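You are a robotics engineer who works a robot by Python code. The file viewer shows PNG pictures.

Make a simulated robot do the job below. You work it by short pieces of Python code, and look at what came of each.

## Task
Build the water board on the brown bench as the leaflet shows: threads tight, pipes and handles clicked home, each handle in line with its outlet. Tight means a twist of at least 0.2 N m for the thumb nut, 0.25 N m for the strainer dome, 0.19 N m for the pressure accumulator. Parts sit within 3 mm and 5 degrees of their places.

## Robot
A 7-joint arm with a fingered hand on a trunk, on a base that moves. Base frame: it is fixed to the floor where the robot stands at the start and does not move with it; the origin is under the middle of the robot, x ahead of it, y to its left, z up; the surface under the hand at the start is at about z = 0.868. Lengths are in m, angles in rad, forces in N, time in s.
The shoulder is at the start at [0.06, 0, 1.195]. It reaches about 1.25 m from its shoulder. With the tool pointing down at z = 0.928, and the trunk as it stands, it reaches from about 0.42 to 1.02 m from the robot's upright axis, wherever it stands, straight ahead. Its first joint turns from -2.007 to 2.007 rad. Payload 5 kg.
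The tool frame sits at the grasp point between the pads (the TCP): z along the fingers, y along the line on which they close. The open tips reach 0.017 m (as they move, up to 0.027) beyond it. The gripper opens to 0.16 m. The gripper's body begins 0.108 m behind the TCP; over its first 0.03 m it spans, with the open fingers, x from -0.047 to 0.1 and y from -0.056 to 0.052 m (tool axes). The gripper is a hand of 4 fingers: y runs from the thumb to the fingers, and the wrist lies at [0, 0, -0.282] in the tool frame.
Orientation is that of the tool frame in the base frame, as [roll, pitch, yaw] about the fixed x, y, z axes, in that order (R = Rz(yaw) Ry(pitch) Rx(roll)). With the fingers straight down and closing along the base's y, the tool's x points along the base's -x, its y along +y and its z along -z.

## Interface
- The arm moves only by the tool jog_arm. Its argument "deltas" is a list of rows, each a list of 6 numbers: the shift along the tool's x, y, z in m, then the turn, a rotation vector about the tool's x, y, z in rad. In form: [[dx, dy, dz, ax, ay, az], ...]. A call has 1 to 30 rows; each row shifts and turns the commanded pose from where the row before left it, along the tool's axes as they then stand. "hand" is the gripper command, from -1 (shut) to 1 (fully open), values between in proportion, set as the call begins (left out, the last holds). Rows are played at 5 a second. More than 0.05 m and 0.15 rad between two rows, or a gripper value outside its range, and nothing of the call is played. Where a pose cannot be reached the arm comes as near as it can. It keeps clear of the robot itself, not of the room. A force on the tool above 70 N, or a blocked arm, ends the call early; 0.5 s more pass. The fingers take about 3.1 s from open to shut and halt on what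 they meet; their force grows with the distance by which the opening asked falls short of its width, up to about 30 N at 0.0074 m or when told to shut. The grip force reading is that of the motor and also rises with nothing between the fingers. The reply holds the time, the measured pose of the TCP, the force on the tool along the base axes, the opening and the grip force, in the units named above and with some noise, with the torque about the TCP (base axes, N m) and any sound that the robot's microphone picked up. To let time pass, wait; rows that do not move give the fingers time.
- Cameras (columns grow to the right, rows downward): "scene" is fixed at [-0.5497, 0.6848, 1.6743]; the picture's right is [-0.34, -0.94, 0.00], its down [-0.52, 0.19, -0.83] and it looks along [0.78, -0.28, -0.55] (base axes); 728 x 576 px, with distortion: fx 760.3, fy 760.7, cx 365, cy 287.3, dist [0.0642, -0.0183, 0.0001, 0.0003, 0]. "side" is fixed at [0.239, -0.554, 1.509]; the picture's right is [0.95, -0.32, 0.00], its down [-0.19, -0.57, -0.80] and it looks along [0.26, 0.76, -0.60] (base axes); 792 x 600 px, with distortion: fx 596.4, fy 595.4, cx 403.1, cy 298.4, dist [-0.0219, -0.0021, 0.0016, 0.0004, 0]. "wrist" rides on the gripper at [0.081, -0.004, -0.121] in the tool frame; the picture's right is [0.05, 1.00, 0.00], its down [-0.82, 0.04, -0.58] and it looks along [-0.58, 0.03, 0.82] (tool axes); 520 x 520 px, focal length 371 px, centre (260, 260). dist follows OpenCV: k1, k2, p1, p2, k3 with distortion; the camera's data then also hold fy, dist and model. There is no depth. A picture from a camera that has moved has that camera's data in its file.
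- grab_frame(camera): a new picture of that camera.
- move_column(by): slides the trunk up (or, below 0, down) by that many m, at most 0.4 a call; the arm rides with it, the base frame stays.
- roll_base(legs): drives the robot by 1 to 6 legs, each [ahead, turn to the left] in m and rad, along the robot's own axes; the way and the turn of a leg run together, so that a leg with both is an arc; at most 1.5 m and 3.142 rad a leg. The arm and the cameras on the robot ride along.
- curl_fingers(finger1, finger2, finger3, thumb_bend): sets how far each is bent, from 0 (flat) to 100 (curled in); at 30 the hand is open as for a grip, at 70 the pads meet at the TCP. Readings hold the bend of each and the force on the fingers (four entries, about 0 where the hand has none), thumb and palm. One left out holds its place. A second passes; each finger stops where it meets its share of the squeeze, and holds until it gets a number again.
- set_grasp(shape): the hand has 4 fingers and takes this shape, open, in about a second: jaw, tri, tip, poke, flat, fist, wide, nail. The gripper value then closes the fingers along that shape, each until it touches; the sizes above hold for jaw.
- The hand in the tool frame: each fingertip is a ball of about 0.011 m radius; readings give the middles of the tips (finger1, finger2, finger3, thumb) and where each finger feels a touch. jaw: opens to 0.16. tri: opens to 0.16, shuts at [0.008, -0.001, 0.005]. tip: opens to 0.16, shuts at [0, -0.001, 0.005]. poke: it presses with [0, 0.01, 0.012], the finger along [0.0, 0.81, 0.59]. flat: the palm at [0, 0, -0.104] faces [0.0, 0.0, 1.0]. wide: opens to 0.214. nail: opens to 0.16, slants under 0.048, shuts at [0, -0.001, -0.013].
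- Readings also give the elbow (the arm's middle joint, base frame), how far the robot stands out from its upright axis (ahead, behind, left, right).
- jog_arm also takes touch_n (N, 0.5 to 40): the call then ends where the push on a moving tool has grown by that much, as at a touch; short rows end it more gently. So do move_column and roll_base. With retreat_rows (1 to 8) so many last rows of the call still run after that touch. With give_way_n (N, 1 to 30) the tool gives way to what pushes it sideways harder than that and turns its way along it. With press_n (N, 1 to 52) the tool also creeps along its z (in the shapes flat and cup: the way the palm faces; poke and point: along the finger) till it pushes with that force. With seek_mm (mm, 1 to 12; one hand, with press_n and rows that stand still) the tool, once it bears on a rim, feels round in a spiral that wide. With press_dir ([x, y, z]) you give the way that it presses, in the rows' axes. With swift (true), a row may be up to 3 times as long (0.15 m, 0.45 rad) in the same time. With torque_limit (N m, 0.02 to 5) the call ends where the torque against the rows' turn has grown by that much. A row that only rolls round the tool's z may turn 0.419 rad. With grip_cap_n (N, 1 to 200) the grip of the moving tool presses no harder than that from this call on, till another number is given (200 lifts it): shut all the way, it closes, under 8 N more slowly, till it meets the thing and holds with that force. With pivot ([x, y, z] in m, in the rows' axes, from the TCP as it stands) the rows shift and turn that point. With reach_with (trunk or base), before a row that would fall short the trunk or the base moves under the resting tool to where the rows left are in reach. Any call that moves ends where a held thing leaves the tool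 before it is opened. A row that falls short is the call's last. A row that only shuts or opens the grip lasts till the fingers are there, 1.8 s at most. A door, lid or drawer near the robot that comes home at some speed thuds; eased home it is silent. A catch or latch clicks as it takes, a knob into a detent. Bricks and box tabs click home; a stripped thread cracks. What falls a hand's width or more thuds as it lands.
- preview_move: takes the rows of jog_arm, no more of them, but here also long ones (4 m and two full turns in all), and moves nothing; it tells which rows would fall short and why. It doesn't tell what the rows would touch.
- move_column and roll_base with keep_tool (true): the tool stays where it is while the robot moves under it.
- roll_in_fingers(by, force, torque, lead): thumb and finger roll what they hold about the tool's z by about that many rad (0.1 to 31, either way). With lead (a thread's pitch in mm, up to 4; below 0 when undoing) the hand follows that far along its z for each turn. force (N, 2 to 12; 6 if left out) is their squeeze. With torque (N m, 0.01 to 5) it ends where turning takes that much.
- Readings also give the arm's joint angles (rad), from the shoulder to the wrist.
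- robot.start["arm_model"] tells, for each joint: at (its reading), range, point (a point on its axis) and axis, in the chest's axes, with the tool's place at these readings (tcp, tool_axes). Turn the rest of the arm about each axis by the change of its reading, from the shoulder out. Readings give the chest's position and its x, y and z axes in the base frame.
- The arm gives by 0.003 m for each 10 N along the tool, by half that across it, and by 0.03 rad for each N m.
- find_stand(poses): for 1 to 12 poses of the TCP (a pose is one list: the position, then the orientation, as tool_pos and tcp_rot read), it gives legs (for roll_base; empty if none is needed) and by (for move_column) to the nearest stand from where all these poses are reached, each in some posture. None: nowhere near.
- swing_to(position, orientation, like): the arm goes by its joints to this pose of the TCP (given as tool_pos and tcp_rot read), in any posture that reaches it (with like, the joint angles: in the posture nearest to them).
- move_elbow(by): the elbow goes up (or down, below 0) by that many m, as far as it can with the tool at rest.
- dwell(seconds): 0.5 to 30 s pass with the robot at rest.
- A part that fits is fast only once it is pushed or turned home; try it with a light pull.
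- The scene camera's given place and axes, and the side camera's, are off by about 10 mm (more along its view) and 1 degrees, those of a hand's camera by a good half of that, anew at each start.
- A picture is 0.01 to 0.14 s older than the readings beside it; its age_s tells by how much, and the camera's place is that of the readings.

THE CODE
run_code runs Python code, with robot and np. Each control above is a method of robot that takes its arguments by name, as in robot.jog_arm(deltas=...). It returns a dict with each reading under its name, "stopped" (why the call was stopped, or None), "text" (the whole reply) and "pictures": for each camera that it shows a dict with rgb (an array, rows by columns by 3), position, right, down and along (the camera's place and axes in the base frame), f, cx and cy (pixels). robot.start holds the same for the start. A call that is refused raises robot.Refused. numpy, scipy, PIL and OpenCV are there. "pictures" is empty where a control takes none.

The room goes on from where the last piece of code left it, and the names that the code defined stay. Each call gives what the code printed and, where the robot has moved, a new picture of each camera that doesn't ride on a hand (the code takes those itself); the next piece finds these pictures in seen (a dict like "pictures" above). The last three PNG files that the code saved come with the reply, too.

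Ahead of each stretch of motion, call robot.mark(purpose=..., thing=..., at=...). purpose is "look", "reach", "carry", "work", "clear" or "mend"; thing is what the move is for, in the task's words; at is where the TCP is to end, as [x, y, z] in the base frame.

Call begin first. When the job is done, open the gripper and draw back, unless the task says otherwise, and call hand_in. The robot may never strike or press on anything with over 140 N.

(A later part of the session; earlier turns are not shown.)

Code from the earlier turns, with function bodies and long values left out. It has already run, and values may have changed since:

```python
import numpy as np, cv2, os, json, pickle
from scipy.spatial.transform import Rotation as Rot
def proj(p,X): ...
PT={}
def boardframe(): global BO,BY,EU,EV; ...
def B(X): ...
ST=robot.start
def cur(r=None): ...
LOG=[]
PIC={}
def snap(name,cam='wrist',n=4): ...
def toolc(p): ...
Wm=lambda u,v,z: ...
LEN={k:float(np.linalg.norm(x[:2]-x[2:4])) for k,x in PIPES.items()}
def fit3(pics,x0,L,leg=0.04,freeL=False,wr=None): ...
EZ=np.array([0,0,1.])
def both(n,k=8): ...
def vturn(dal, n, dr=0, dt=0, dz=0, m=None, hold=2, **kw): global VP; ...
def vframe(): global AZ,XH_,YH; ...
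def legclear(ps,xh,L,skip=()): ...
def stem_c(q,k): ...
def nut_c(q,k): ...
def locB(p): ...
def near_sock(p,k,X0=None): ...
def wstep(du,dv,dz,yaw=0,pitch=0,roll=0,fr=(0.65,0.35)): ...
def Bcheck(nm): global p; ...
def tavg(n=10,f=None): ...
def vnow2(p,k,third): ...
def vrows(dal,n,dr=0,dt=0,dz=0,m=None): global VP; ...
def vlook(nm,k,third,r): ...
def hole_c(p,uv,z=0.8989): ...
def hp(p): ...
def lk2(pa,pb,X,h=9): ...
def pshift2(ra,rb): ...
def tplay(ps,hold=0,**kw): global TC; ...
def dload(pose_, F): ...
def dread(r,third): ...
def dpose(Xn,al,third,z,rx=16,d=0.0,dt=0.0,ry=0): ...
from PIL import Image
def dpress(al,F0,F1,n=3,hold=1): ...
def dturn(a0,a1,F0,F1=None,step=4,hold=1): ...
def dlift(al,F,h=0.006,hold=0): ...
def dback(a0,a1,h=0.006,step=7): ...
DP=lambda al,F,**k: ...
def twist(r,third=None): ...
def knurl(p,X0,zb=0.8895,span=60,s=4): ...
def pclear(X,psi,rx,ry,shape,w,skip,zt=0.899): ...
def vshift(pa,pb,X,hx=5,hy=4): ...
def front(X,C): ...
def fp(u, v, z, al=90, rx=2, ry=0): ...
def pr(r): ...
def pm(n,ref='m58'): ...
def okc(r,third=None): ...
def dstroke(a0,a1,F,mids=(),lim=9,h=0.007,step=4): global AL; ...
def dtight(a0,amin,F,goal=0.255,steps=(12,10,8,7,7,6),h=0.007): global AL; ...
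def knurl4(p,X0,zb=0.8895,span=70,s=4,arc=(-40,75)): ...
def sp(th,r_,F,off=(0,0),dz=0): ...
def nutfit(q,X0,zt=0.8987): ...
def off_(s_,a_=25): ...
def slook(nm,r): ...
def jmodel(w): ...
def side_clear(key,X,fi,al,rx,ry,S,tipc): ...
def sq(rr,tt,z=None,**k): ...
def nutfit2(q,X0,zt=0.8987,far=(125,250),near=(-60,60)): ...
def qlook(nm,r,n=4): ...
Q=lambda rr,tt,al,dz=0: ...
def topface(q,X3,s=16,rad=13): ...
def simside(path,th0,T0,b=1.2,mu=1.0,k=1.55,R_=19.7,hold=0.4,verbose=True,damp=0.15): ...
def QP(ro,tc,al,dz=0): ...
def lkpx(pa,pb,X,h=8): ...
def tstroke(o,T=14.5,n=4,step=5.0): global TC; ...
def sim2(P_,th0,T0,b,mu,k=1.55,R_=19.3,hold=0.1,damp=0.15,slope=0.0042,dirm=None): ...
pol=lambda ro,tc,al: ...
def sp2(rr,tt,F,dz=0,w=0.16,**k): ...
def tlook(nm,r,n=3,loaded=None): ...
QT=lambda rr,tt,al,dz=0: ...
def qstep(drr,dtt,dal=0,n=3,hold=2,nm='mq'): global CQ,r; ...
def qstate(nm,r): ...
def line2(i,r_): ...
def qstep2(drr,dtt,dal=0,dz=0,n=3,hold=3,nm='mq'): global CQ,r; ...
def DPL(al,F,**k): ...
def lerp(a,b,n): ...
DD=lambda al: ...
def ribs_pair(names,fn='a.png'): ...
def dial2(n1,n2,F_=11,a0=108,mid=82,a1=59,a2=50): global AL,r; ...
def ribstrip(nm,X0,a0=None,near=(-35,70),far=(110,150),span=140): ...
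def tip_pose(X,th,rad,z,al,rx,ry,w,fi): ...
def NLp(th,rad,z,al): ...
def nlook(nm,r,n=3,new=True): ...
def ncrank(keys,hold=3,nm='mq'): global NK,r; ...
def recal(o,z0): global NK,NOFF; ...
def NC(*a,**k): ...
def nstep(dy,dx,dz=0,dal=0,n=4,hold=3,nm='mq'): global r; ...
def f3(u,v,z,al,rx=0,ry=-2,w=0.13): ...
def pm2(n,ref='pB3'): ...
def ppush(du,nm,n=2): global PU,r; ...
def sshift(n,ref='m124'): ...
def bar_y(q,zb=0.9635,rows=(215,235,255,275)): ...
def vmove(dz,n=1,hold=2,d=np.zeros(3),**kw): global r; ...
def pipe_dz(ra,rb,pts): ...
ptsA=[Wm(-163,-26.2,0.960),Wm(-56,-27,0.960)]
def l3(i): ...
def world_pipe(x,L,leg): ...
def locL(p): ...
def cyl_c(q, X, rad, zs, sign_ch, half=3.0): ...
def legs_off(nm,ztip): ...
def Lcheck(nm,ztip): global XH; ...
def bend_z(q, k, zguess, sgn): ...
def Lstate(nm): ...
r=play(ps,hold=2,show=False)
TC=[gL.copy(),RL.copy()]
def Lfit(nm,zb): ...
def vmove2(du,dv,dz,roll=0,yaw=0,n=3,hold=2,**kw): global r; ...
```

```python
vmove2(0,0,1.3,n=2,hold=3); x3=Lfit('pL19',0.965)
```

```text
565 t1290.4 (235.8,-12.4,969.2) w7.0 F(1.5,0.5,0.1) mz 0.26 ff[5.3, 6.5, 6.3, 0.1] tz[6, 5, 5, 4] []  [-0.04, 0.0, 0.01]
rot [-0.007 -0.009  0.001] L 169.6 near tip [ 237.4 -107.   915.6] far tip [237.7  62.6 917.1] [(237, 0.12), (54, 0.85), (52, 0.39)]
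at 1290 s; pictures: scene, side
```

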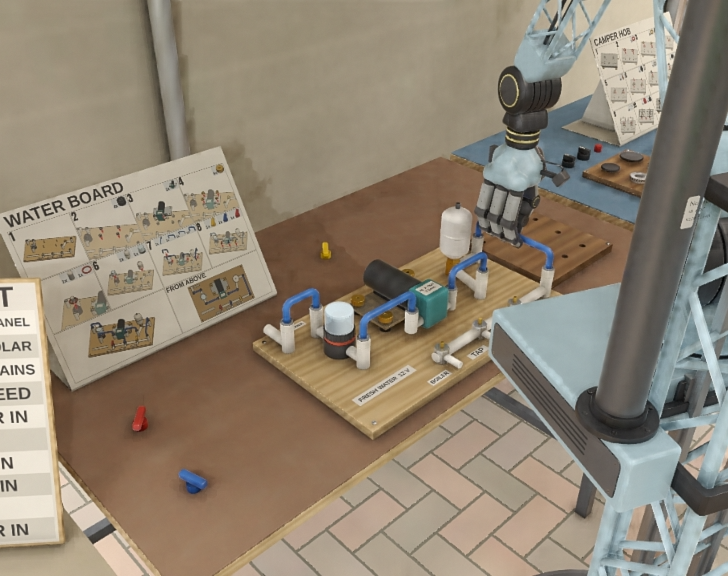

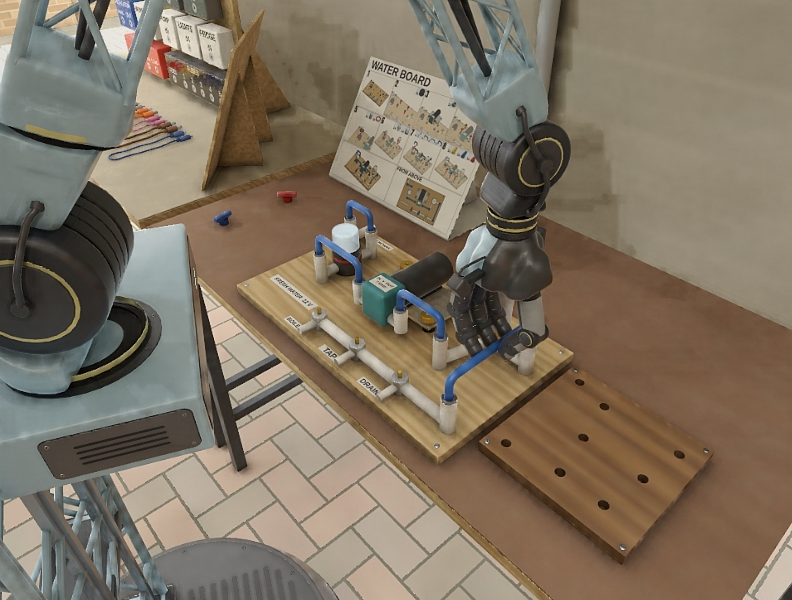

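```python
pipe_dz('pL18','pL19',[Wm(237.7,-103,0.961),Wm(237.7,-80,0.9647),Wm(237.7,62.5,0.945)])
print([ (n,bend_z(PIC[n+'c'],'sMan',0.965,1),bend_z(PIC[n+'s'],'sMan',0.965,1)) for n in ('pL18','pL19')])
t_,R_=toolc(PIC['pL18']); Xh=t_+R_@np.array([0,0.0,-0.16]); pipe_dz('pL18','pL19',[Xh, t_+R_@np.array([0,-0.055,-0.05])])
Image.fromarray(np.hstack([cv2.resize(PIC[n]['rgb'][280:400,200:300],None,fx=6,fy=6,interpolation=cv2.INTER_CUBIC) for n in ('pL18','pL19')])).save('a.png')
print(TC[0],cur()[0])
```

```text
[ 238. -103.  961.] [(0.54, np.float64(0.95)), (-0.34, np.float64(0.97))]
[238. -80. 965.] [(0.21, np.float64(0.98)), (-0.32, np.float64(0.98))]
[238.  63. 945.] [(-5.34, np.float64(0.13)), (0.13, np.float64(0.99))]
[('pL18', np.float64(971.61), np.float64(974.74)), ('pL19', np.float64(970.95), np.float64(975.71))]
[ 235.  -17. 1128.] [(0.34, np.float64(-0.31)), (2.53, np.float64(0.99))]
[ 290.  -15. 1018.] [(-178.46, np.float64(0.33)), (1.64, np.float64(0.88))]
[ 0.5491 -0.0217  0.9701] [ 0.5503 -0.0214  0.9692]
at 1290 s; pictures: a.png
```

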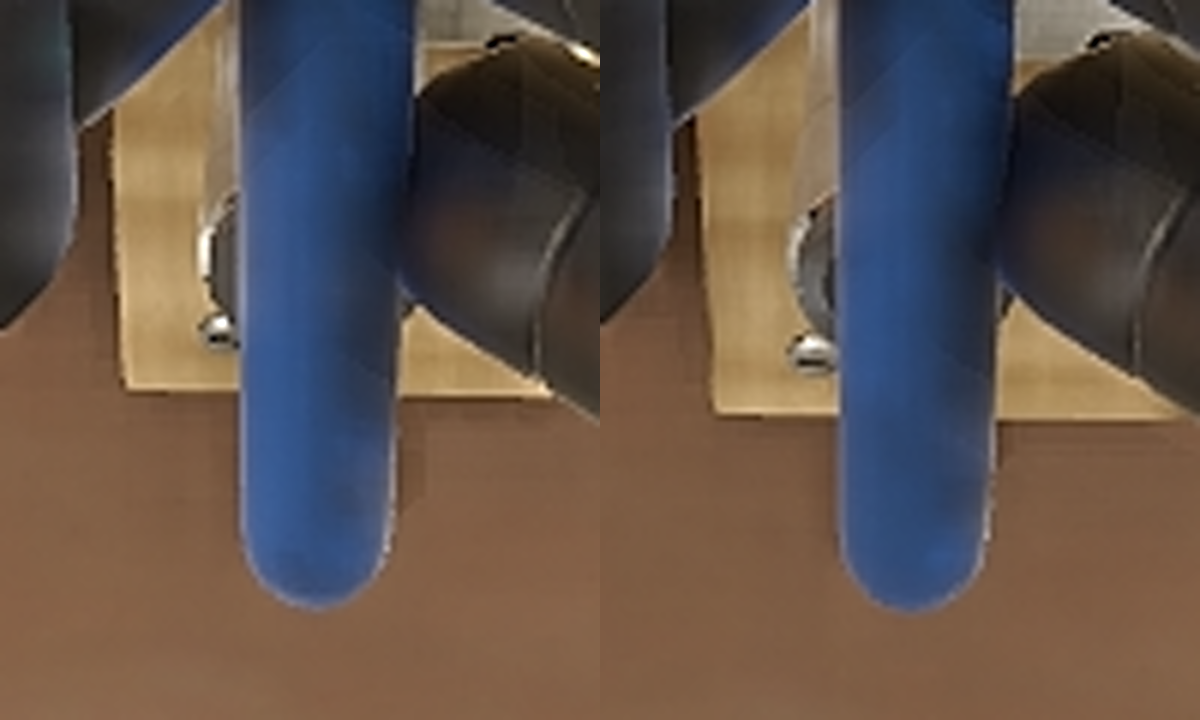

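```python
vmove2(0.6,0,1.5,n=2,hold=3); both('pL20',8); print([ (n,bend_z(PIC[n+'c'],'sMan',0.965,1),bend_z(PIC[n+'s'],'sMan',0.965,1)) for n in ('pL18','pL19','pL20')])
```

```text
566 t1291.5 (236.3,-12.2,970.1) w6.5 F(-0.7,1.6,-1.7) mz -1.61 ff[5.4, 6.8, 6.5, 0.1] tz[6, 6, 5, 4] []  [0.0, 0.04, 0.09]
[('pL18', np.float64(971.61), np.float64(974.74)), ('pL19', np.float64(970.95), np.float64(975.71)), ('pL20', np.float64(971.78), np.float64(974.8))]
at 1292 s; pictures: scene, side
```

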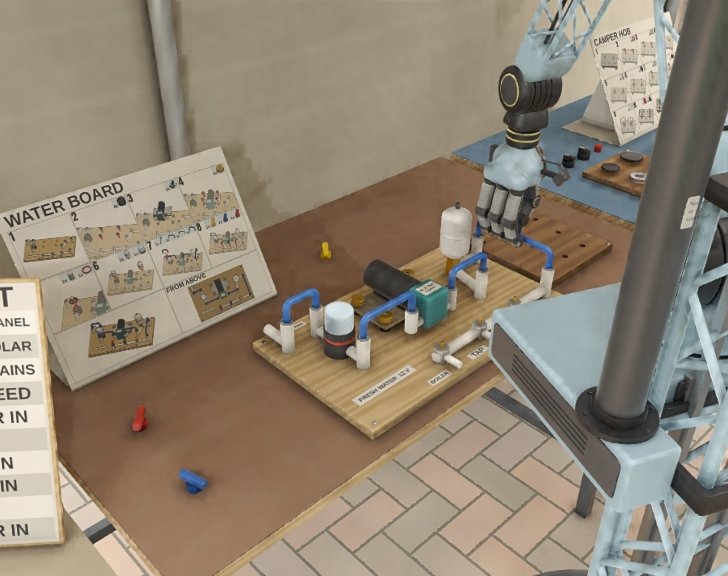

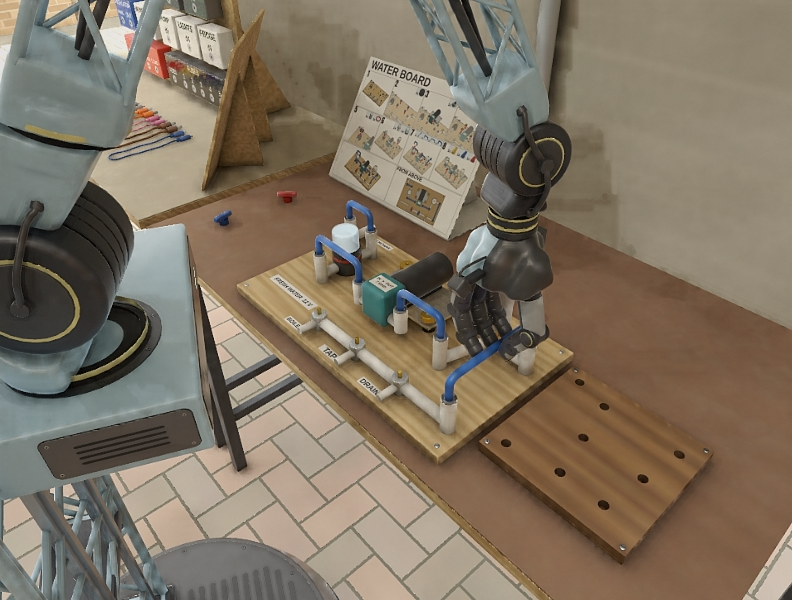

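```python
vmove2(0,0.4,1.4,n=2,hold=3); both('pL21',8); print([ (n,bend_z(PIC[n+'c'],'sMan',0.965,1),bend_z(PIC[n+'s'],'sMan',0.965,1)) for n in ('pL20','pL21')])
```

```text
567 t1292.6 (236.2,-12.2,970.5) w6.4 F(0.6,-0.1,-2.7) mz -2.57 ff[5.4, 6.6, 6.5, 0.0] tz[6, 6, 4, 4] []  [0.01, 0.04, 0.05]
[('pL20', np.float64(971.78), np.float64(974.8)), ('pL21', np.float64(971.62), np.float64(975.12))]
at 1293 s; pictures: scene, side
```

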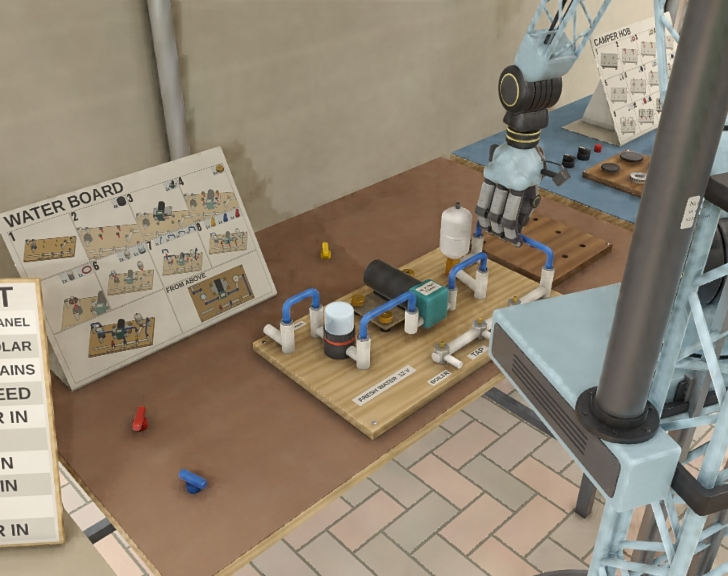

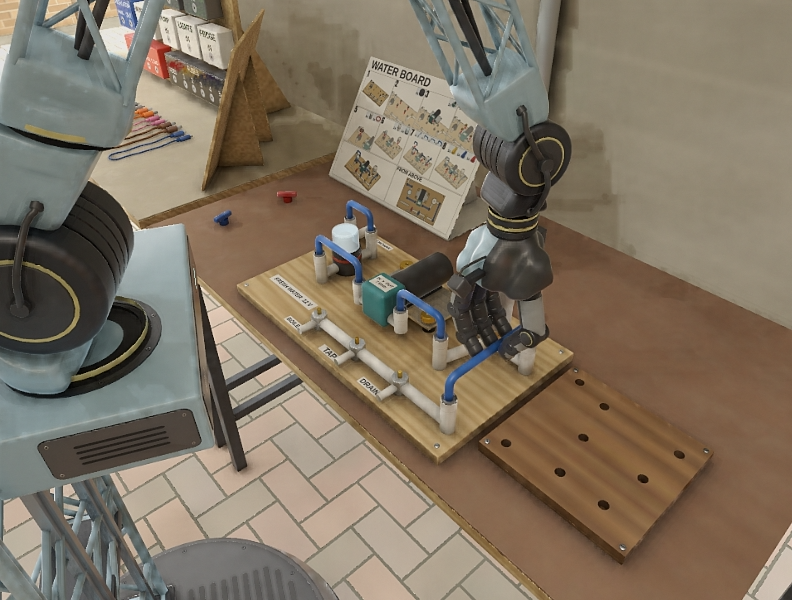

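```python
vmove2(0,0,1.1,n=1,hold=3); both('pL22',12); print([ (n,bend_z(PIC[n+'c'],'sMan',0.965,1),bend_z(PIC[n+'s'],'sMan',0.965,1)) for n in ('pL21','pL22')])
ims=[]
for k in ('red','blue','yel'):
    X=(PT[k+'1']+PT[k+'2'])/2; print(k,np.round(B(PT[k+'1']),1),np.round(B(PT[k+'2']),1),np.round(X,4)); row=[]
    for c in 'cs':
        q=PIC['pL22'+c]; u_=proj(q,X); row.append(cv2.resize(q['rgb'][int(u_[1])-22:int(u_[1])+22,int(u_[0])-22:int(u_[0])+22],(440,440),interpolation=cv2.INTER_CUBIC))
    ims.append(np.vstack(row))
Image.fromarray(np.hstack(ims)).save('a.png')
```

```text
568 t1293.5 (236.8,-10.5,970.9) w6.5 F(0.1,-1.9,-3.0) mz -4.03 ff[5.7, 6.4, 6.6, 0.0] tz[6, 7, 6, 6] []  [-0.01, 0.01, 0.04]
[('pL21', np.float64(971.62), np.float64(975.12)), ('pL22', np.float64(972.52), np.float64(975.67))]
red [-488.8  129.4  868.8] [-517.7   96.3  870.6] [0.373  0.7069 0.8697]
blue [-516.8  -25.7  868.4] [-503.8  -70.   872.1] [0.2226 0.6498 0.8703]
yel [ 56.2 326.1 869.7] [ 28.4 289.8 872.3] [0.768  0.2831 0.871 ]
at 1294 s; pictures: scene, side, a.png
```

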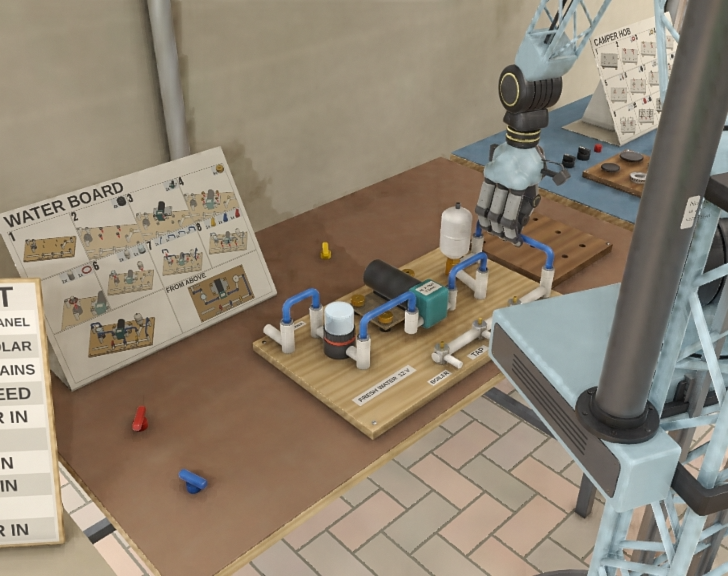

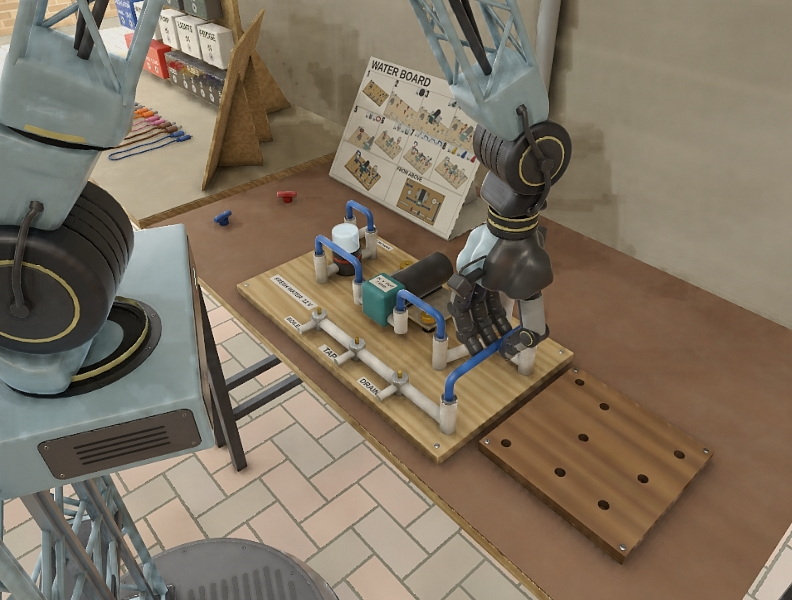

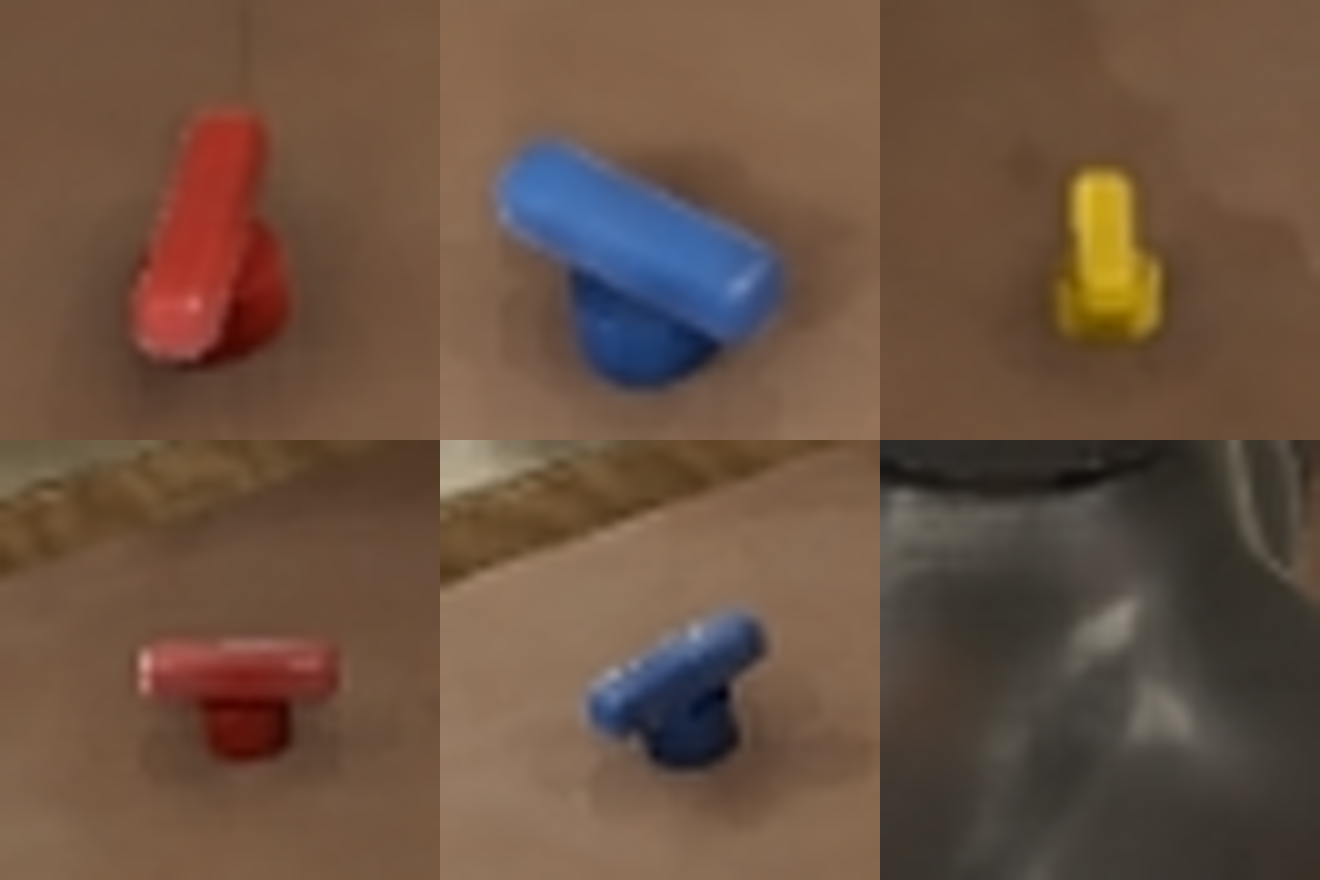

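```python
print('A: rest -> pulled'); pipe_dz('m131','m130',ptsA+[Wm(-150,-26.2,0.9635),Wm(-68,-27,0.9635)])
print('L: pressed -> pulled'); pipe_dz('pL18','pL22',[Wm(237.7,-103,0.961),Wm(237.7,-80,0.9647),Wm(237.7,-60,0.9647)])
both('pL23',12); pipe_dz('pL22','pL23',[Wm(237.7,-103,0.961),Wm(237.7,-80,0.9647)]); x3=Lfit('pL23',0.965)
for i in range(562,len(LOG)): print(LOG[i]['text'].count('heard'),end=' ')
```

```text
A: rest -> pulled
[-163.  -26.  960.] [(6.43, np.float64(-0.43)), (0.12, np.float64(0.99))]
[-56. -27. 960.] [(-0.27, np.float64(0.97)), (46.12, np.float64(0.2))]
[-150.  -26.  964.] [(5.82, np.float64(-0.55)), (0.24, np.float64(0.8))]
[-68. -27. 964.] [(-0.15, np.float64(0.87)), (-185.05, np.float64(0.37))]
L: pressed -> pulled
[ 238. -103.  961.] [(0.64, np.float64(0.96)), (0.59, np.float64(0.97))]
[238. -80. 965.] [(0.22, np.float64(0.98)), (0.53, np.float64(0.96))]
[238. -60. 965.] [(1.53, np.float64(0.95)), (1.19, np.float64(0.93))]
[ 238. -103.  961.] [(0.0, np.float64(1.0)), (0.01, np.float64(1.0))]
[238. -80. 965.] [(0.01, np.float64(1.0)), (0.0, np.float64(1.0))]
rot [ 0.05  -0.021  0.002] L 169.6 near tip [ 239.1 -107.   916.2] far tip [239.6  62.6 919.8] [(232, 0.18), (54, 0.43), (50, 0.57)]
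1 0 0 0 0 0 0
at 1294 s; pictures: none, as the robot has not moved
```

```python
vmove2(0,-0.5,2.0,n=2,hold=3); x3=Lfit('pL24',0.967); pipe_dz('pL18','pL24',[Wm(237.7,-103,0.961),Wm(237.7,-80,0.9647),Wm(237.7,-60,0.9647)])
Image.fromarray(np.hstack([cv2.resize(PIC[n]['rgb'][280:400,200:300],None,fx=4,fy=4,interpolation=cv2.INTER_CUBIC) for n in ('pL18','pL23','pL24')])).save('a.png')
```

```text
569 t1294.7 (237.4,-12.3,976.5) w7.2 F(0.2,-0.4,-2.8) mz -1.39 ff[6.0, 6.6, 7.1, 0.0] tz[6, 5, 5, 4] []  [0.02, -0.04, 0.02]
rot [ 0.007 -0.017  0.006] L 169.6 near tip [ 237.8 -107.4  921.1] far tip [238.9  62.1 924.1] [(240, 0.21), (54, 0.61), (50, 0.26)]
[ 238. -103.  961.] [(-2.73, np.float64(-0.29)), (4.25, np.float64(0.92))]
code413:9: RuntimeWarning: invalid value encountered in divide
  M=np.c_[gx,gy,a]; s=np.linalg.lstsq(M*w[:,None],b*w,rcond=None)[0]; d-=s[:2]/s[2]*0.8
numpy/lib/_function_base_impl.py:3065: RuntimeWarning: invalid value encountered in divide
  c /= stddev[:, None]
numpy/lib/_function_base_impl.py:3066: RuntimeWarning: invalid value encountered in divide
  c /= stddev[None, :]
[238. -80. 965.] [(nan, np.float64(nan)), (3.71, np.float64(0.89))]
[238. -60. 965.] [(-112.04, np.float64(0.13)), (19.16, np.float64(-0.5))]
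at 1295 s; pictures: scene, side, a.png
```

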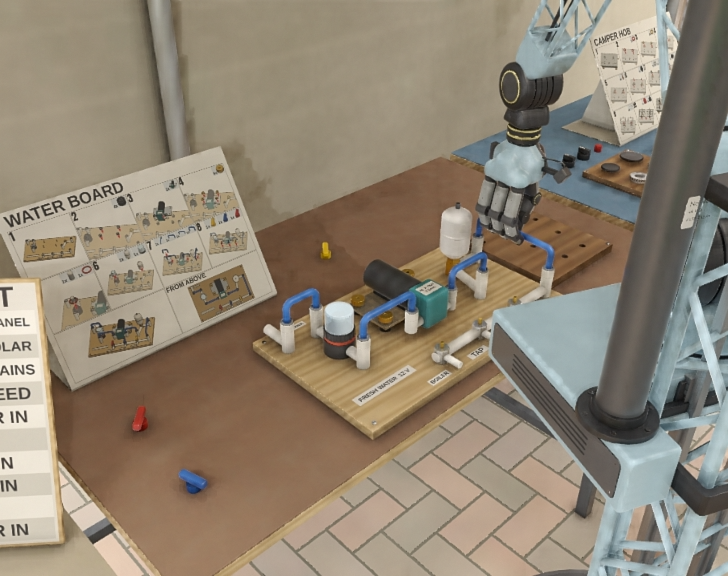

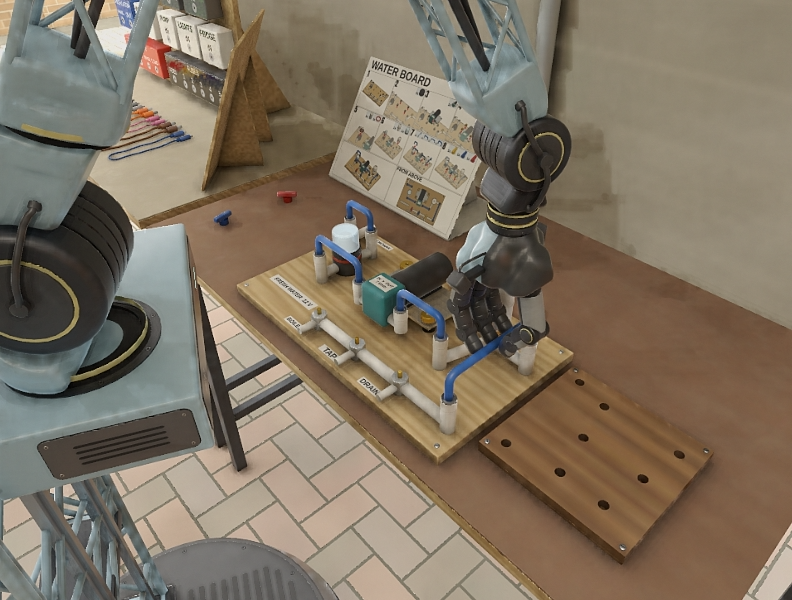

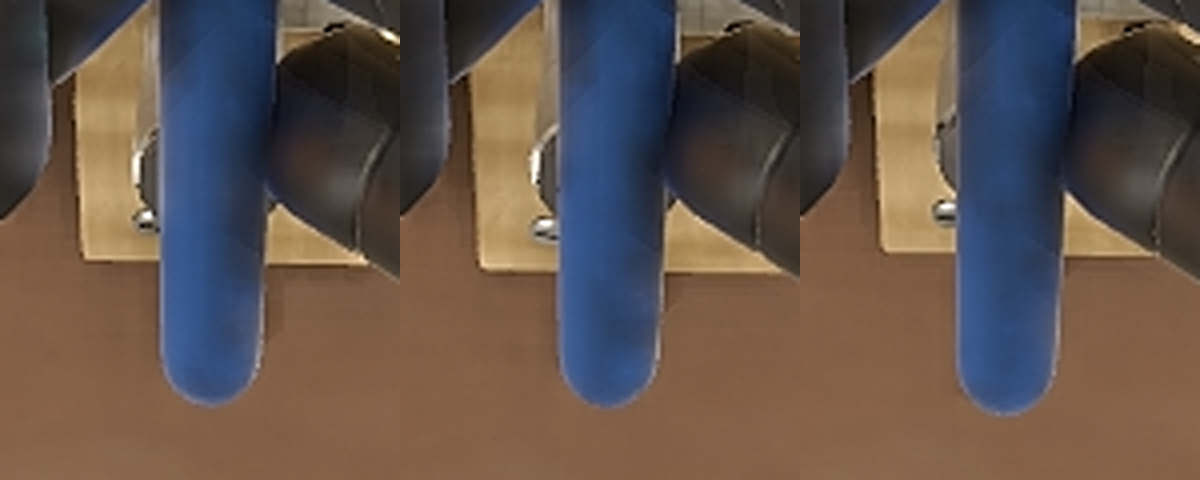

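```python
vmove2(-0.3,0.5,-1.0,roll=-0.018,yaw=0.004,n=2,hold=0,grip_cap_n=27)
vmove2(0,0,-7.5,n=6,hold=2); x3=Lfit('pL25',r['tool_pos'][2]-0.005)
```

```text
570 t1295.4 (236.8,-11.6,976.1) w6.8 F(-0.1,-1.8,1.8) mz None ff[7.2, 8.3, 8.8, 0.1] tz[5, 5, 4, 4] []  [-0.04, -0.09, 0.07]
571 t1297.0 (235.7,-11.1,972.9) w6.9 F(-0.3,0.7,8.7) mz 8.81 ff[8.3, 8.8, 8.9, 0.0] tz[5, 5, 4, 4] []  [-0.05, 0.06, 0.02]
rot [ 0.038 -0.004  0.007] L 169.6 near tip [ 238.1 -107.1  920. ] far tip [239.5  62.5 920.8] [(240, 0.17), (54, 0.55), (50, 0.41)]
at 1297 s; pictures: scene, side
```

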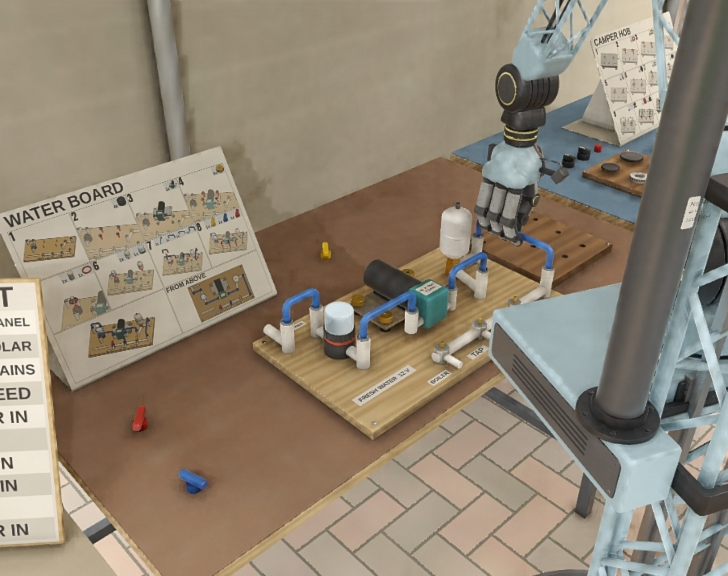

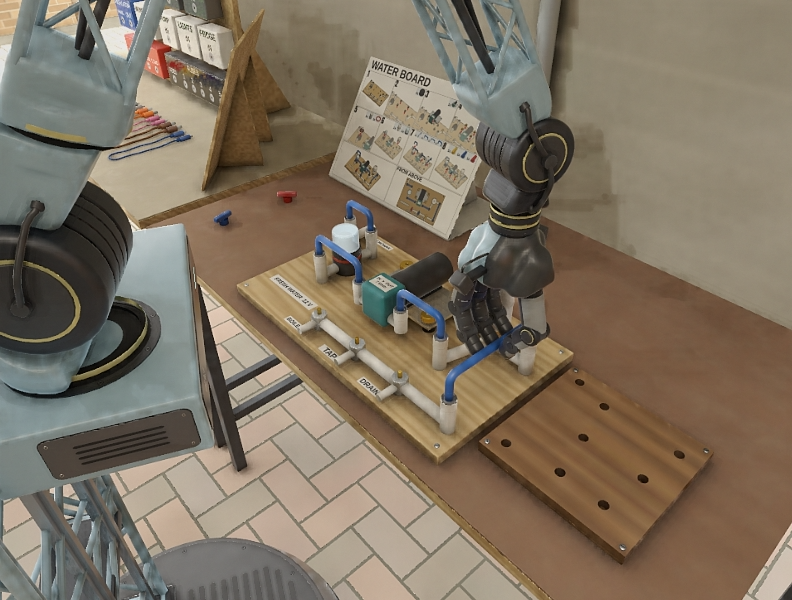

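```python
import inspect
for i in range(len(LOG)-60,len(LOG)): print(l3(i))
robot_q=snap('pL30',n=4); both('pL30',6)
from PIL import Image
Image.fromarray(PIC['pL30']['rgb']).resize((1040,1040),Image.LANCZOS).save('a.png')
Image.fromarray(PIC['pL30s']['rgb']).save('b.png')
Image.fromarray(PIC['pL30c']['rgb']).save('c.png')
```

```text
512 t1214.9 (-80.0,-25.8,924.8) w129.0 F(-12.2,2.6,1.9) mz 2.67 ff[0.0, 0.1, 0.1, 0.0] tz[] [] 
513 t1215.6 (-79.8,-25.5,923.7) w129.0 F(-12.3,2.1,2.0) mz 2.87 ff[0.0, 0.0, 0.0, 0.1] tz[] [] 
514 t1216.3 (-79.7,-25.5,923.7) w129.0 F(-13.4,2.5,2.0) mz 3.03 ff[0.0, 0.1, 0.1, 0.0] tz[] [] 
515 t1217.0 (-79.4,-25.8,923.8) w129.0 F(-14.6,2.0,2.0) mz 3.51 ff[0.1, 0.0, 0.1, 0.0] tz[] [] 
516 t1217.9 (-78.5,-25.3,924.6) w129.0 F(-25.9,1.3,2.7) mz 3.16 ff[0.1, 0.0, 0.1, 0.1] tz[] [] 
517 t1219.8 (-100.9,-25.7,987.2) w129.1 F(0.0,0.5,0.1) mz None ff[0.1, 0.0, 0.0, 0.0] tz[] [] 
518 t1222.4 (-110.5,-25.0,971.6) w31.4 F(-0.7,-0.0,-1.0) mz None ff[0.1, 0.1, 0.0, 0.0] tz[] [] 
519 t1225.1 (-109.1,-26.3,971.3) w7.6 F(0.3,-0.1,0.3) mz 0.2 ff[4.5, 5.4, 4.9, 0.1] tz[7, 7, 7, 6] [] 
520 t1226.3 (-110.2,-27.1,972.5) w7.6 F(1.0,1.0,1.5) mz 0.86 ff[4.9, 5.7, 5.2, 0.0] tz[8, 7, 7, 6] [] 
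521 t1227.3 (-112.0,-26.3,974.0) w8.0 F(-0.0,1.0,-0.3) mz -0.37 ff[4.6, 5.5, 5.0, 0.0] tz[6, 7, 7, 6] [] 
522 t1229.4 (-110.5,-25.7,970.9) w8.0 F(0.1,1.4,3.5) mz 2.6 ff[5.3, 6.0, 5.4, 0.0] tz[8, 7, 7, 6] [] 
523 t1230.4 (-110.9,-25.8,971.2) w8.2 F(0.6,4.7,5.9) mz 5.41 ff[6.3, 6.7, 6.5, 0.0] tz[7, 7, 7, 5] ['heard: snap'] 
524 t1231.3 (-110.8,-25.7,971.5) w8.1 F(-1.0,2.7,-0.6) mz 0.85 ff[5.2, 5.7, 5.1, 0.0] tz[7, 7, 7, 6] [] 
525 t1232.4 (-110.9,-25.5,970.6) w8.0 F(0.7,1.1,-1.9) mz -1.83 ff[4.3, 5.1, 4.4, 0.1] tz[7, 8, 7, 6] [] 
526 t1233.5 (-110.7,-25.5,971.0) w7.6 F(-0.8,1.1,-5.2) mz -4.98 ff[4.0, 4.9, 4.1, 0.0] tz[7, 7, 7, 6] [] 
527 t1234.0 (-110.7,-25.5,970.5) w7.6 F(-0.1,1.7,0.8) mz None ff[4.4, 5.4, 4.6, 0.0] tz[7, 8, 7, 6] [] 
528 t1236.0 (-110.7,-25.7,970.6) w28.6 F(0.0,1.3,0.1) mz 0.17 ff[0.0, 0.1, 0.0, 0.1] tz[] [] 
529 t1238.7 (91.3,-25.3,971.8) w28.6 F(0.4,-0.1,0.0) mz -0.03 ff[0.0, 0.0, 0.1, 0.0] tz[] [] 
530 t1240.5 (94.5,-24.9,970.8) w7.2 F(0.3,0.4,-0.1) mz 0.45 ff[3.7, 4.8, 3.5, 0.0] tz[6, 6, 6, 5] [] 
531 t1241.6 (96.1,-26.1,972.5) w6.5 F(-0.7,0.9,-0.5) mz 0.11 ff[3.4, 4.6, 3.0, 0.1] tz[6, 6, 6, 4] [] 
532 t1243.9 (97.1,-24.8,969.7) w6.9 F(-2.8,1.4,6.8) mz 6.52 ff[4.6, 5.4, 3.7, 0.0] tz[6, 5, 5, 3] ['heard: snap'] 
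533 t1244.8 (96.9,-24.7,969.8) w6.9 F(-1.0,0.8,3.3) mz 3.53 ff[4.2, 4.9, 3.5, 0.1] tz[6, 5, 6, 4] [] 
534 t1245.9 (95.0,-24.9,969.8) w6.9 F(0.6,-0.3,-2.0) mz -2.43 ff[3.7, 4.4, 3.0, 0.0] tz[6, 5, 6, 5] [] 
535 t1246.8 (95.0,-24.8,970.1) w6.8 F(0.5,-0.9,-5.6) mz -5.26 ff[3.0, 4.0, 2.6, 0.0] tz[6, 7, 6, 6] [] 
536 t1247.2 (94.9,-24.6,969.8) w6.8 F(2.5,-1.4,-1.5) mz None ff[3.3, 4.3, 2.7, 0.1] tz[6, 6, 6, 5] [] 
537 t1249.7 (94.3,-24.5,992.7) w27.3 F(-0.2,-0.0,0.2) mz None ff[0.0, 0.1, 0.1, 0.1] tz[] [] 
538 t1253.2 (306.9,3.3,939.5) w27.3 F(0.9,0.3,-0.1) mz -0.3 ff[0.0, 0.1, 0.1, 0.0] tz[] [] 
539 t1254.2 (310.1,-3.5,914.2) w27.3 F(0.6,-0.1,-0.6) mz -0.11 ff[0.0, 0.0, 0.0, 0.0] tz[] [] 
540 t1256.4 (310.0,-3.3,914.2) w5.8 F(0.1,-1.0,-0.3) mz 0.15 ff[5.5, 7.2, 4.4, 0.1] tz[7, 8, 6, 7] [] 
541 t1259.0 (236.3,-44.9,994.2) w5.8 F(-0.4,0.1,0.4) mz 0.05 ff[5.1, 6.2, 4.6, 0.1] tz[7, 8, 6, 6] [] 
542 t1259.9 (237.1,-41.4,986.4) w5.8 F(-0.4,0.8,-0.9) mz -0.31 ff[5.0, 6.3, 4.6, 0.0] tz[7, 6, 6, 5] [] 
543 t1262.1 (235.7,-43.7,980.9) w5.9 F(-0.4,-0.9,0.6) mz None ff[4.8, 6.6, 5.0, 0.0] tz[6, 6, 7, 6] [] stopped in row 8: the force on
544 t1263.2 (236.7,-43.8,982.2) w6.0 F(0.0,-0.7,0.9) mz 1.45 ff[5.5, 5.7, 4.5, 0.0] tz[6, 7, 6, 5] [] 
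545 t1265.1 (236.8,-44.0,974.7) w6.4 F(0.0,-1.2,-0.7) mz None ff[5.1, 5.6, 4.9, 0.0] tz[7, 7, 6, 6] [] stopped in row 7: the force on
546 t1266.7 (235.8,-44.5,972.1) w6.9 F(0.1,-5.5,10.4) mz 10.48 ff[5.4, 5.9, 5.7, 0.0] tz[8, 6, 5, 5] [] 
547 t1268.4 (235.9,-44.3,974.2) w6.8 F(1.2,-3.1,-0.7) mz -0.73 ff[4.5, 5.3, 5.0, 0.0] tz[7, 8, 5, 6] [] 
548 t1269.7 (235.0,-44.2,977.4) w6.8 F(-0.2,-2.5,-1.5) mz -0.56 ff[5.7, 5.3, 4.7, 0.0] tz[7, 7, 5, 6] [] 
549 t1270.8 (238.8,-43.4,977.5) w5.9 F(-0.5,1.0,-0.7) mz -1.72 ff[4.0, 5.4, 4.3, 0.0] tz[7, 6, 6, 6] [] 
550 t1272.3 (239.4,-43.3,977.5) w5.8 F(-0.3,-0.3,0.3) mz 0.09 ff[3.7, 5.4, 5.4, 0.0] tz[7, 7, 6, 6] [] 
551 t1273.8 (237.0,-42.7,975.8) w5.8 F(0.3,1.0,4.6) mz 3.86 ff[3.6, 5.9, 5.2, 0.1] tz[6, 7, 5, 5] [] 
552 t1274.7 (236.8,-44.6,974.5) w5.9 F(-0.7,-0.8,5.4) mz 4.66 ff[5.2, 5.9, 4.0, 0.0] tz[7, 7, 5, 5] [] 
553 t1275.6 (237.0,-44.7,974.3) w5.7 F(-0.1,-1.3,5.9) mz 5.65 ff[6.3, 6.0, 3.4, 0.1] tz[7, 7, 5, 6] [] 
554 t1276.5 (237.3,-44.8,974.2) w5.6 F(-0.2,-0.7,4.7) mz 5.76 ff[7.0, 6.0, 3.0, 0.0] tz[8, 7, 6, 5] [] 
555 t1277.2 (236.8,-44.8,974.6) w5.5 F(-0.7,-0.4,-0.2) mz None ff[4.3, 5.9, 4.3, 0.0] tz[8, 7, 6, 6] [] 
556 t1278.9 (236.7,-44.6,974.3) w23.4 F(-0.4,-0.2,0.4) mz 0.32 ff[0.0, 0.1, 0.1, 0.0] tz[] [] 
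557 t1280.2 (236.3,-12.3,979.1) w23.4 F(0.3,0.1,0.4) mz 0.78 ff[0.0, 0.0, 0.0, 0.1] tz[] [] 
558 t1281.0 (237.2,-11.7,974.2) w23.4 F(-1.8,-1.1,-0.6) mz None ff[0.1, 0.1, 0.1, 0.0] tz[] [] 
559 t1283.2 (236.8,-11.8,973.9) w7.9 F(-0.3,-1.6,0.3) mz 0.07 ff[7.2, 7.2, 5.5, 0.0] tz[6, 5, 5, 4] [] 
560 t1284.5 (237.9,-10.1,971.7) w8.1 F(-0.9,0.0,9.3) mz 8.85 ff[8.1, 7.9, 5.8, 0.0] tz[6, 5, 5, 4] [] 
561 t1285.8 (237.8,-12.1,971.6) w8.6 F(-0.2,0.5,10.6) mz 10.75 ff[8.6, 8.1, 5.5, 0.0] tz[4, 5, 5, 3] [] 
562 t1287.1 (235.4,-12.3,968.2) w8.0 F(-0.5,1.0,8.1) mz 9.19 ff[9.0, 9.9, 8.8, 0.0] tz[4, 4, 5, 3] ['heard: snap'] 
563 t1288.2 (236.2,-12.3,968.7) w7.5 F(0.8,1.3,-0.2) mz 0.14 ff[6.9, 7.0, 6.3, 0.1] tz[4, 5, 4, 4] [] 
564 t1289.3 (236.2,-12.3,968.9) w7.3 F(0.3,0.9,0.3) mz -0.22 ff[5.6, 7.1, 6.4, 0.0] tz[5, 5, 5, 3] [] 
565 t1290.4 (235.8,-12.4,969.2) w7.0 F(1.5,0.5,0.1) mz 0.26 ff[5.3, 6.5, 6.3, 0.1] tz[6, 5, 5, 4] [] 
566 t1291.5 (236.3,-12.2,970.1) w6.5 F(-0.7,1.6,-1.7) mz -1.61 ff[5.4, 6.8, 6.5, 0.1] tz[6, 6, 5, 4] [] 
567 t1292.6 (236.2,-12.2,970.5) w6.4 F(0.6,-0.1,-2.7) mz -2.57 ff[5.4, 6.6, 6.5, 0.0] tz[6, 6, 4, 4] [] 
568 t1293.5 (236.8,-10.5,970.9) w6.5 F(0.1,-1.9,-3.0) mz -4.03 ff[5.7, 6.4, 6.6, 0.0] tz[6, 7, 6, 6] [] 
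569 t1294.7 (237.4,-12.3,976.5) w7.2 F(0.2,-0.4,-2.8) mz -1.39 ff[6.0, 6.6, 7.1, 0.0] tz[6, 5, 5, 4] [] 
570 t1295.4 (236.8,-11.6,976.1) w6.8 F(-0.1,-1.8,1.8) mz None ff[7.2, 8.3, 8.8, 0.1] tz[5, 5, 4, 4] [] 
571 t1297.0 (235.7,-11.1,972.9) w6.9 F(-0.3,0.7,8.7) mz 8.81 ff[8.3, 8.8, 8.9, 0.0] tz[5, 5, 4, 4] []
at 1297 s; pictures: a.png, b.png, c.png
```

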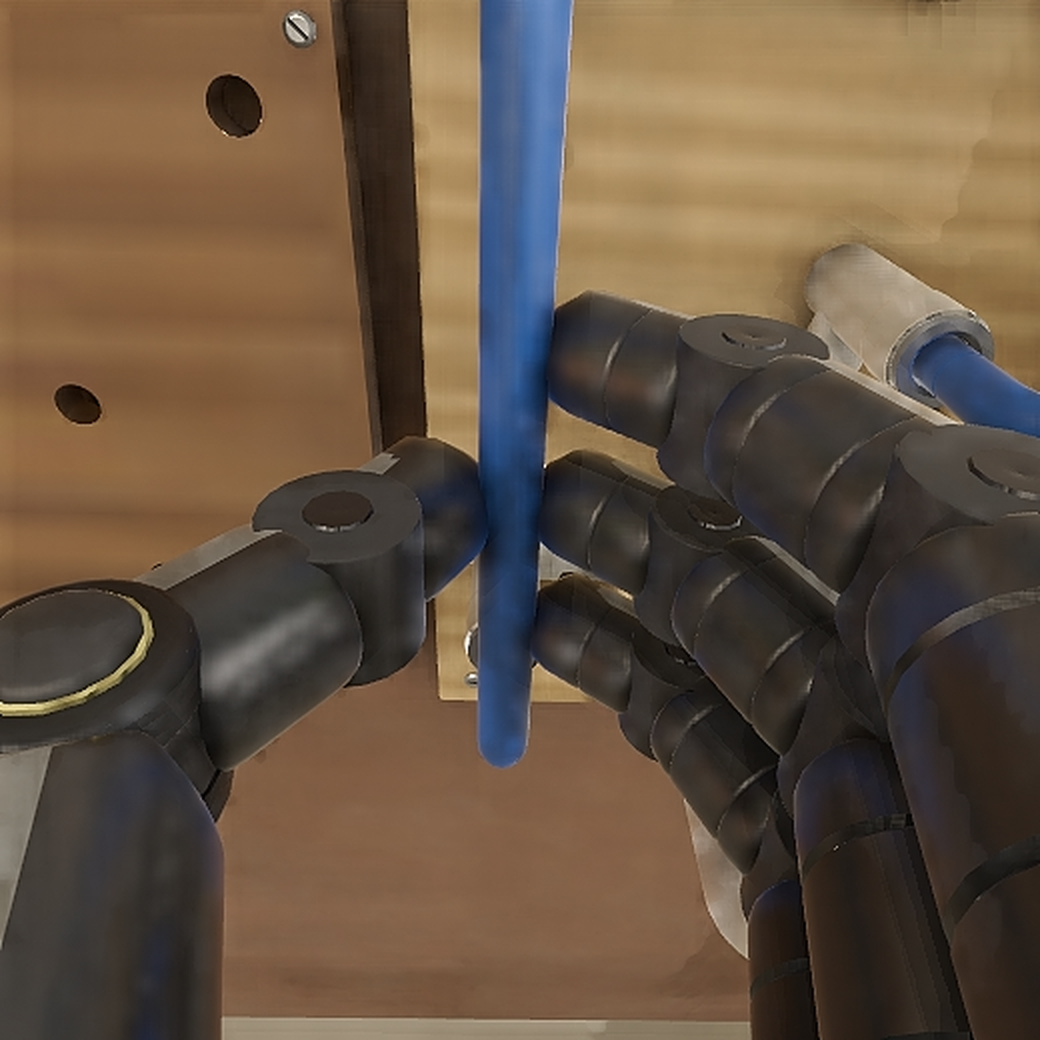

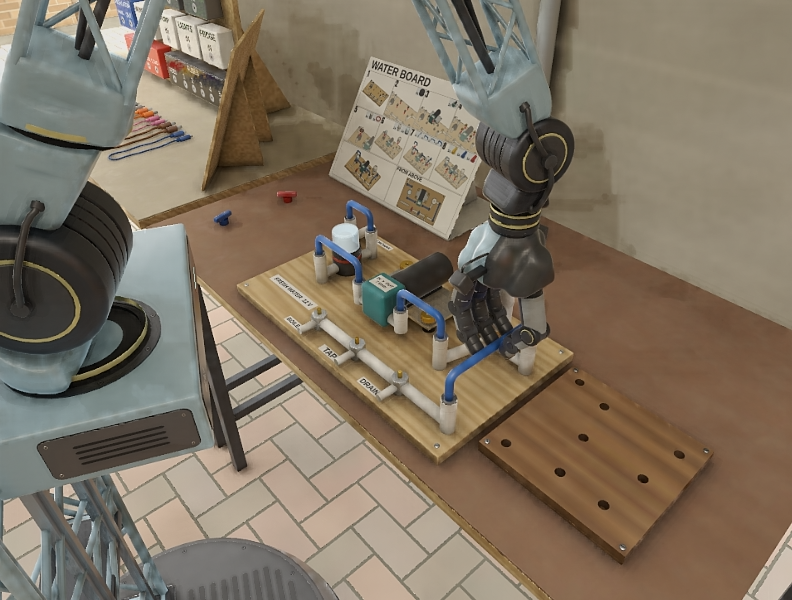

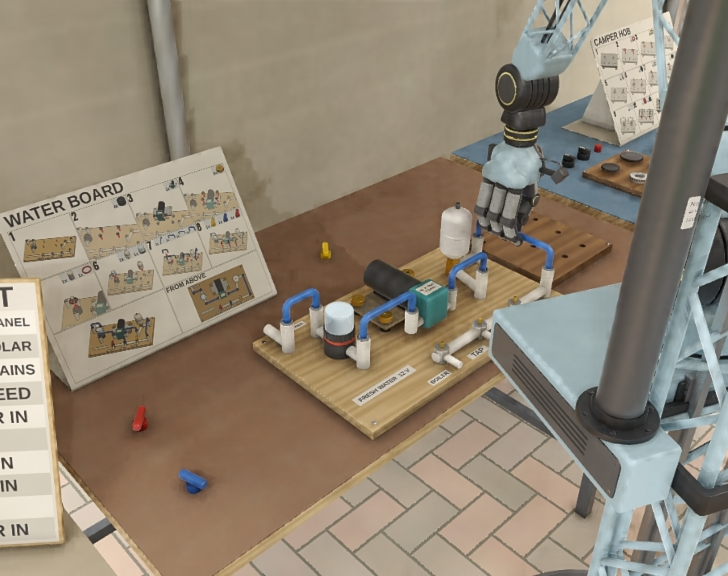

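```python
x=Lfit('pL31',0.969); print(x, B(x[:3]))
x=Lfit('pL31',0.969); print(x, B(x[:3]))
print(B(TC[0]), B(cur()[0]))
print(LOG[562]['text'])
print(LOG[569]['text'])
```

```text
rot [ 0.038 -0.004  0.007] L 169.6 near tip [ 238.1 -107.1  920.1] far tip [239.5  62.5 920.8] [(241, 0.17), (54, 0.55), (50, 0.41)]
[ 0.5415 -0.0265  0.9692  0.0382 -0.0042  0.0072  0.1696] [236.9598 -22.5183 969.1933]
rot [ 0.038 -0.004  0.007] L 169.6 near tip [ 238.1 -107.1  920.1] far tip [239.5  62.5 920.8] [(239, 0.17), (54, 0.51), (50, 0.42)]
[ 0.5415 -0.0265  0.9692  0.0383 -0.0039  0.0072  0.1696] [236.9553 -22.5236 969.1946]
[235.9    -13.2    967.5923] [235.6847 -11.1485 972.9   ]
time: 1287.1
tool_pos: [0.5502, -0.021, 0.9682]
tcp_rot: [-3.137, 0.031, -2.756]
wrist_force: [0.7, 0.8, 8.1]
mean force: [1.95, 0.74, 9.19]
ft_torque: [-0.08, 0.14, 0.05]
gripper_width: 0.008
grip_force: 28.1
shape: jaw
bend: [70.0, 70.0, 69.0, 67.0]
finger forces: [9.0, 9.9, 8.8, 0.0, 28.5, 0.1]
fingertips: [[0.0308, 0.0115, 0.006], [-0.0002, 0.0117, 0.0061], [-0.0297, 0.0129, 0.0054], [0.0005, -0.0174, 0.0039]]
touch: [[0.0306, 0.0042, 0.0039], [-0.0002, 0.0039, 0.0038], [-0.031, 0.005, 0.0047], [0.0001, -0.0077, 0.0033]]
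joint angles: [0.183, 0.407, 0.152, 2.265, -0.115, 0.449, -1.895]
elbow: [0.2939, -0.0356, 1.641]
joints allow a turn about the tool's z of: [6.109, -2.094]
trunk travel left (down, up): [-0.553, 0.437]
robot x, y, heading: [0.0013, 0.0026, -0.004]
stands out: [0.602, 0.31, 0.35, 0.35]
chest position: [-0.0009, 0.001, 1.1974]
chest axes: [[1.0, 0.0001, 0.0001], [-0.0001, 1.0, -0.0002], [-0.0001, 0.0002, 1.0]]
heard: snap
stops so far: 1, the hardest at 86 N
time: 1294.7
tool_pos: [0.551, -0.0228, 0.9765]
tcp_rot: [3.14, 0.009, -2.757]
wrist_force: [-0.3, -0.4, -2.8]
mean force: [-0.8, -0.45, -1.39]
ft_torque: [0.02, -0.04, 0.02]
gripper_width: 0.0072
grip_force: 20.7
shape: jaw
bend: [69.0, 69.0, 69.0, 67.0]
finger forces: [6.0, 6.6, 7.1, 0.0, 19.7, 0.1]
fingertips: [[0.0298, 0.0123, 0.0053], [-0.0003, 0.0124, 0.0074], [-0.0297, 0.0129, 0.0054], [0.0005, -0.0174, 0.0039]]
touch: [[0.0301, 0.0037, 0.0061], [0.0001, 0.0038, 0.0051], [-0.0301, 0.0045, 0.0051], [-0.0003, -0.0083, 0.004]]
joint angles: [0.183, 0.398, 0.155, 2.251, -0.117, 0.49, -1.894]
elbow: [0.2901, -0.0362, 1.6442]
joints allow a turn about the tool's z of: [6.109, -2.094]
trunk travel left (down, up): [-0.553, 0.437]
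robot x, y, heading: [0.0013, 0.0026, -0.004]
stands out: [0.605, 0.31, 0.35, 0.35]
chest position: [-0.001, 0.0005, 1.197]
chest axes: [[1.0, 0.0, -0.0002], [0.0, 1.0, 0.0], [0.0002, 0.0, 1.0]]
stops so far: 1, the hardest at 86 N
at 1297 s; pictures: none, as the robot has not moved
```

```python
robot.mark(purpose='work',thing='long blue pipe',at=[0.551,-0.021,0.968])
vmove2(0.6,0,-1.8,roll=0.025,yaw=-0.008,n=3,hold=2,grip_cap_n=29)
x=Lfit('pL32',0.967); print(B(x[:3]), ST['tcp_rot'])
```

```text
572 t1298.1 (236.2,-10.6,970.7) w7.4 F(-1.2,1.1,9.2) mz 10.22 ff[10.3, 9.9, 9.8, 0.0] tz[4, 5, 4, 3] []  [-0.07, 0.14, 0.01]
rot [-0.038 -0.008  0.005] L 169.6 near tip [ 236.3 -107.3  918.7] far tip [237.4  62.3 920. ] [(237, 0.15), (54, 1.19), (52, 0.38)]
[238.733  -22.8943 968.1062] [3.139, 0.015, -2.759]
at 1298 s; pictures: scene, side
```

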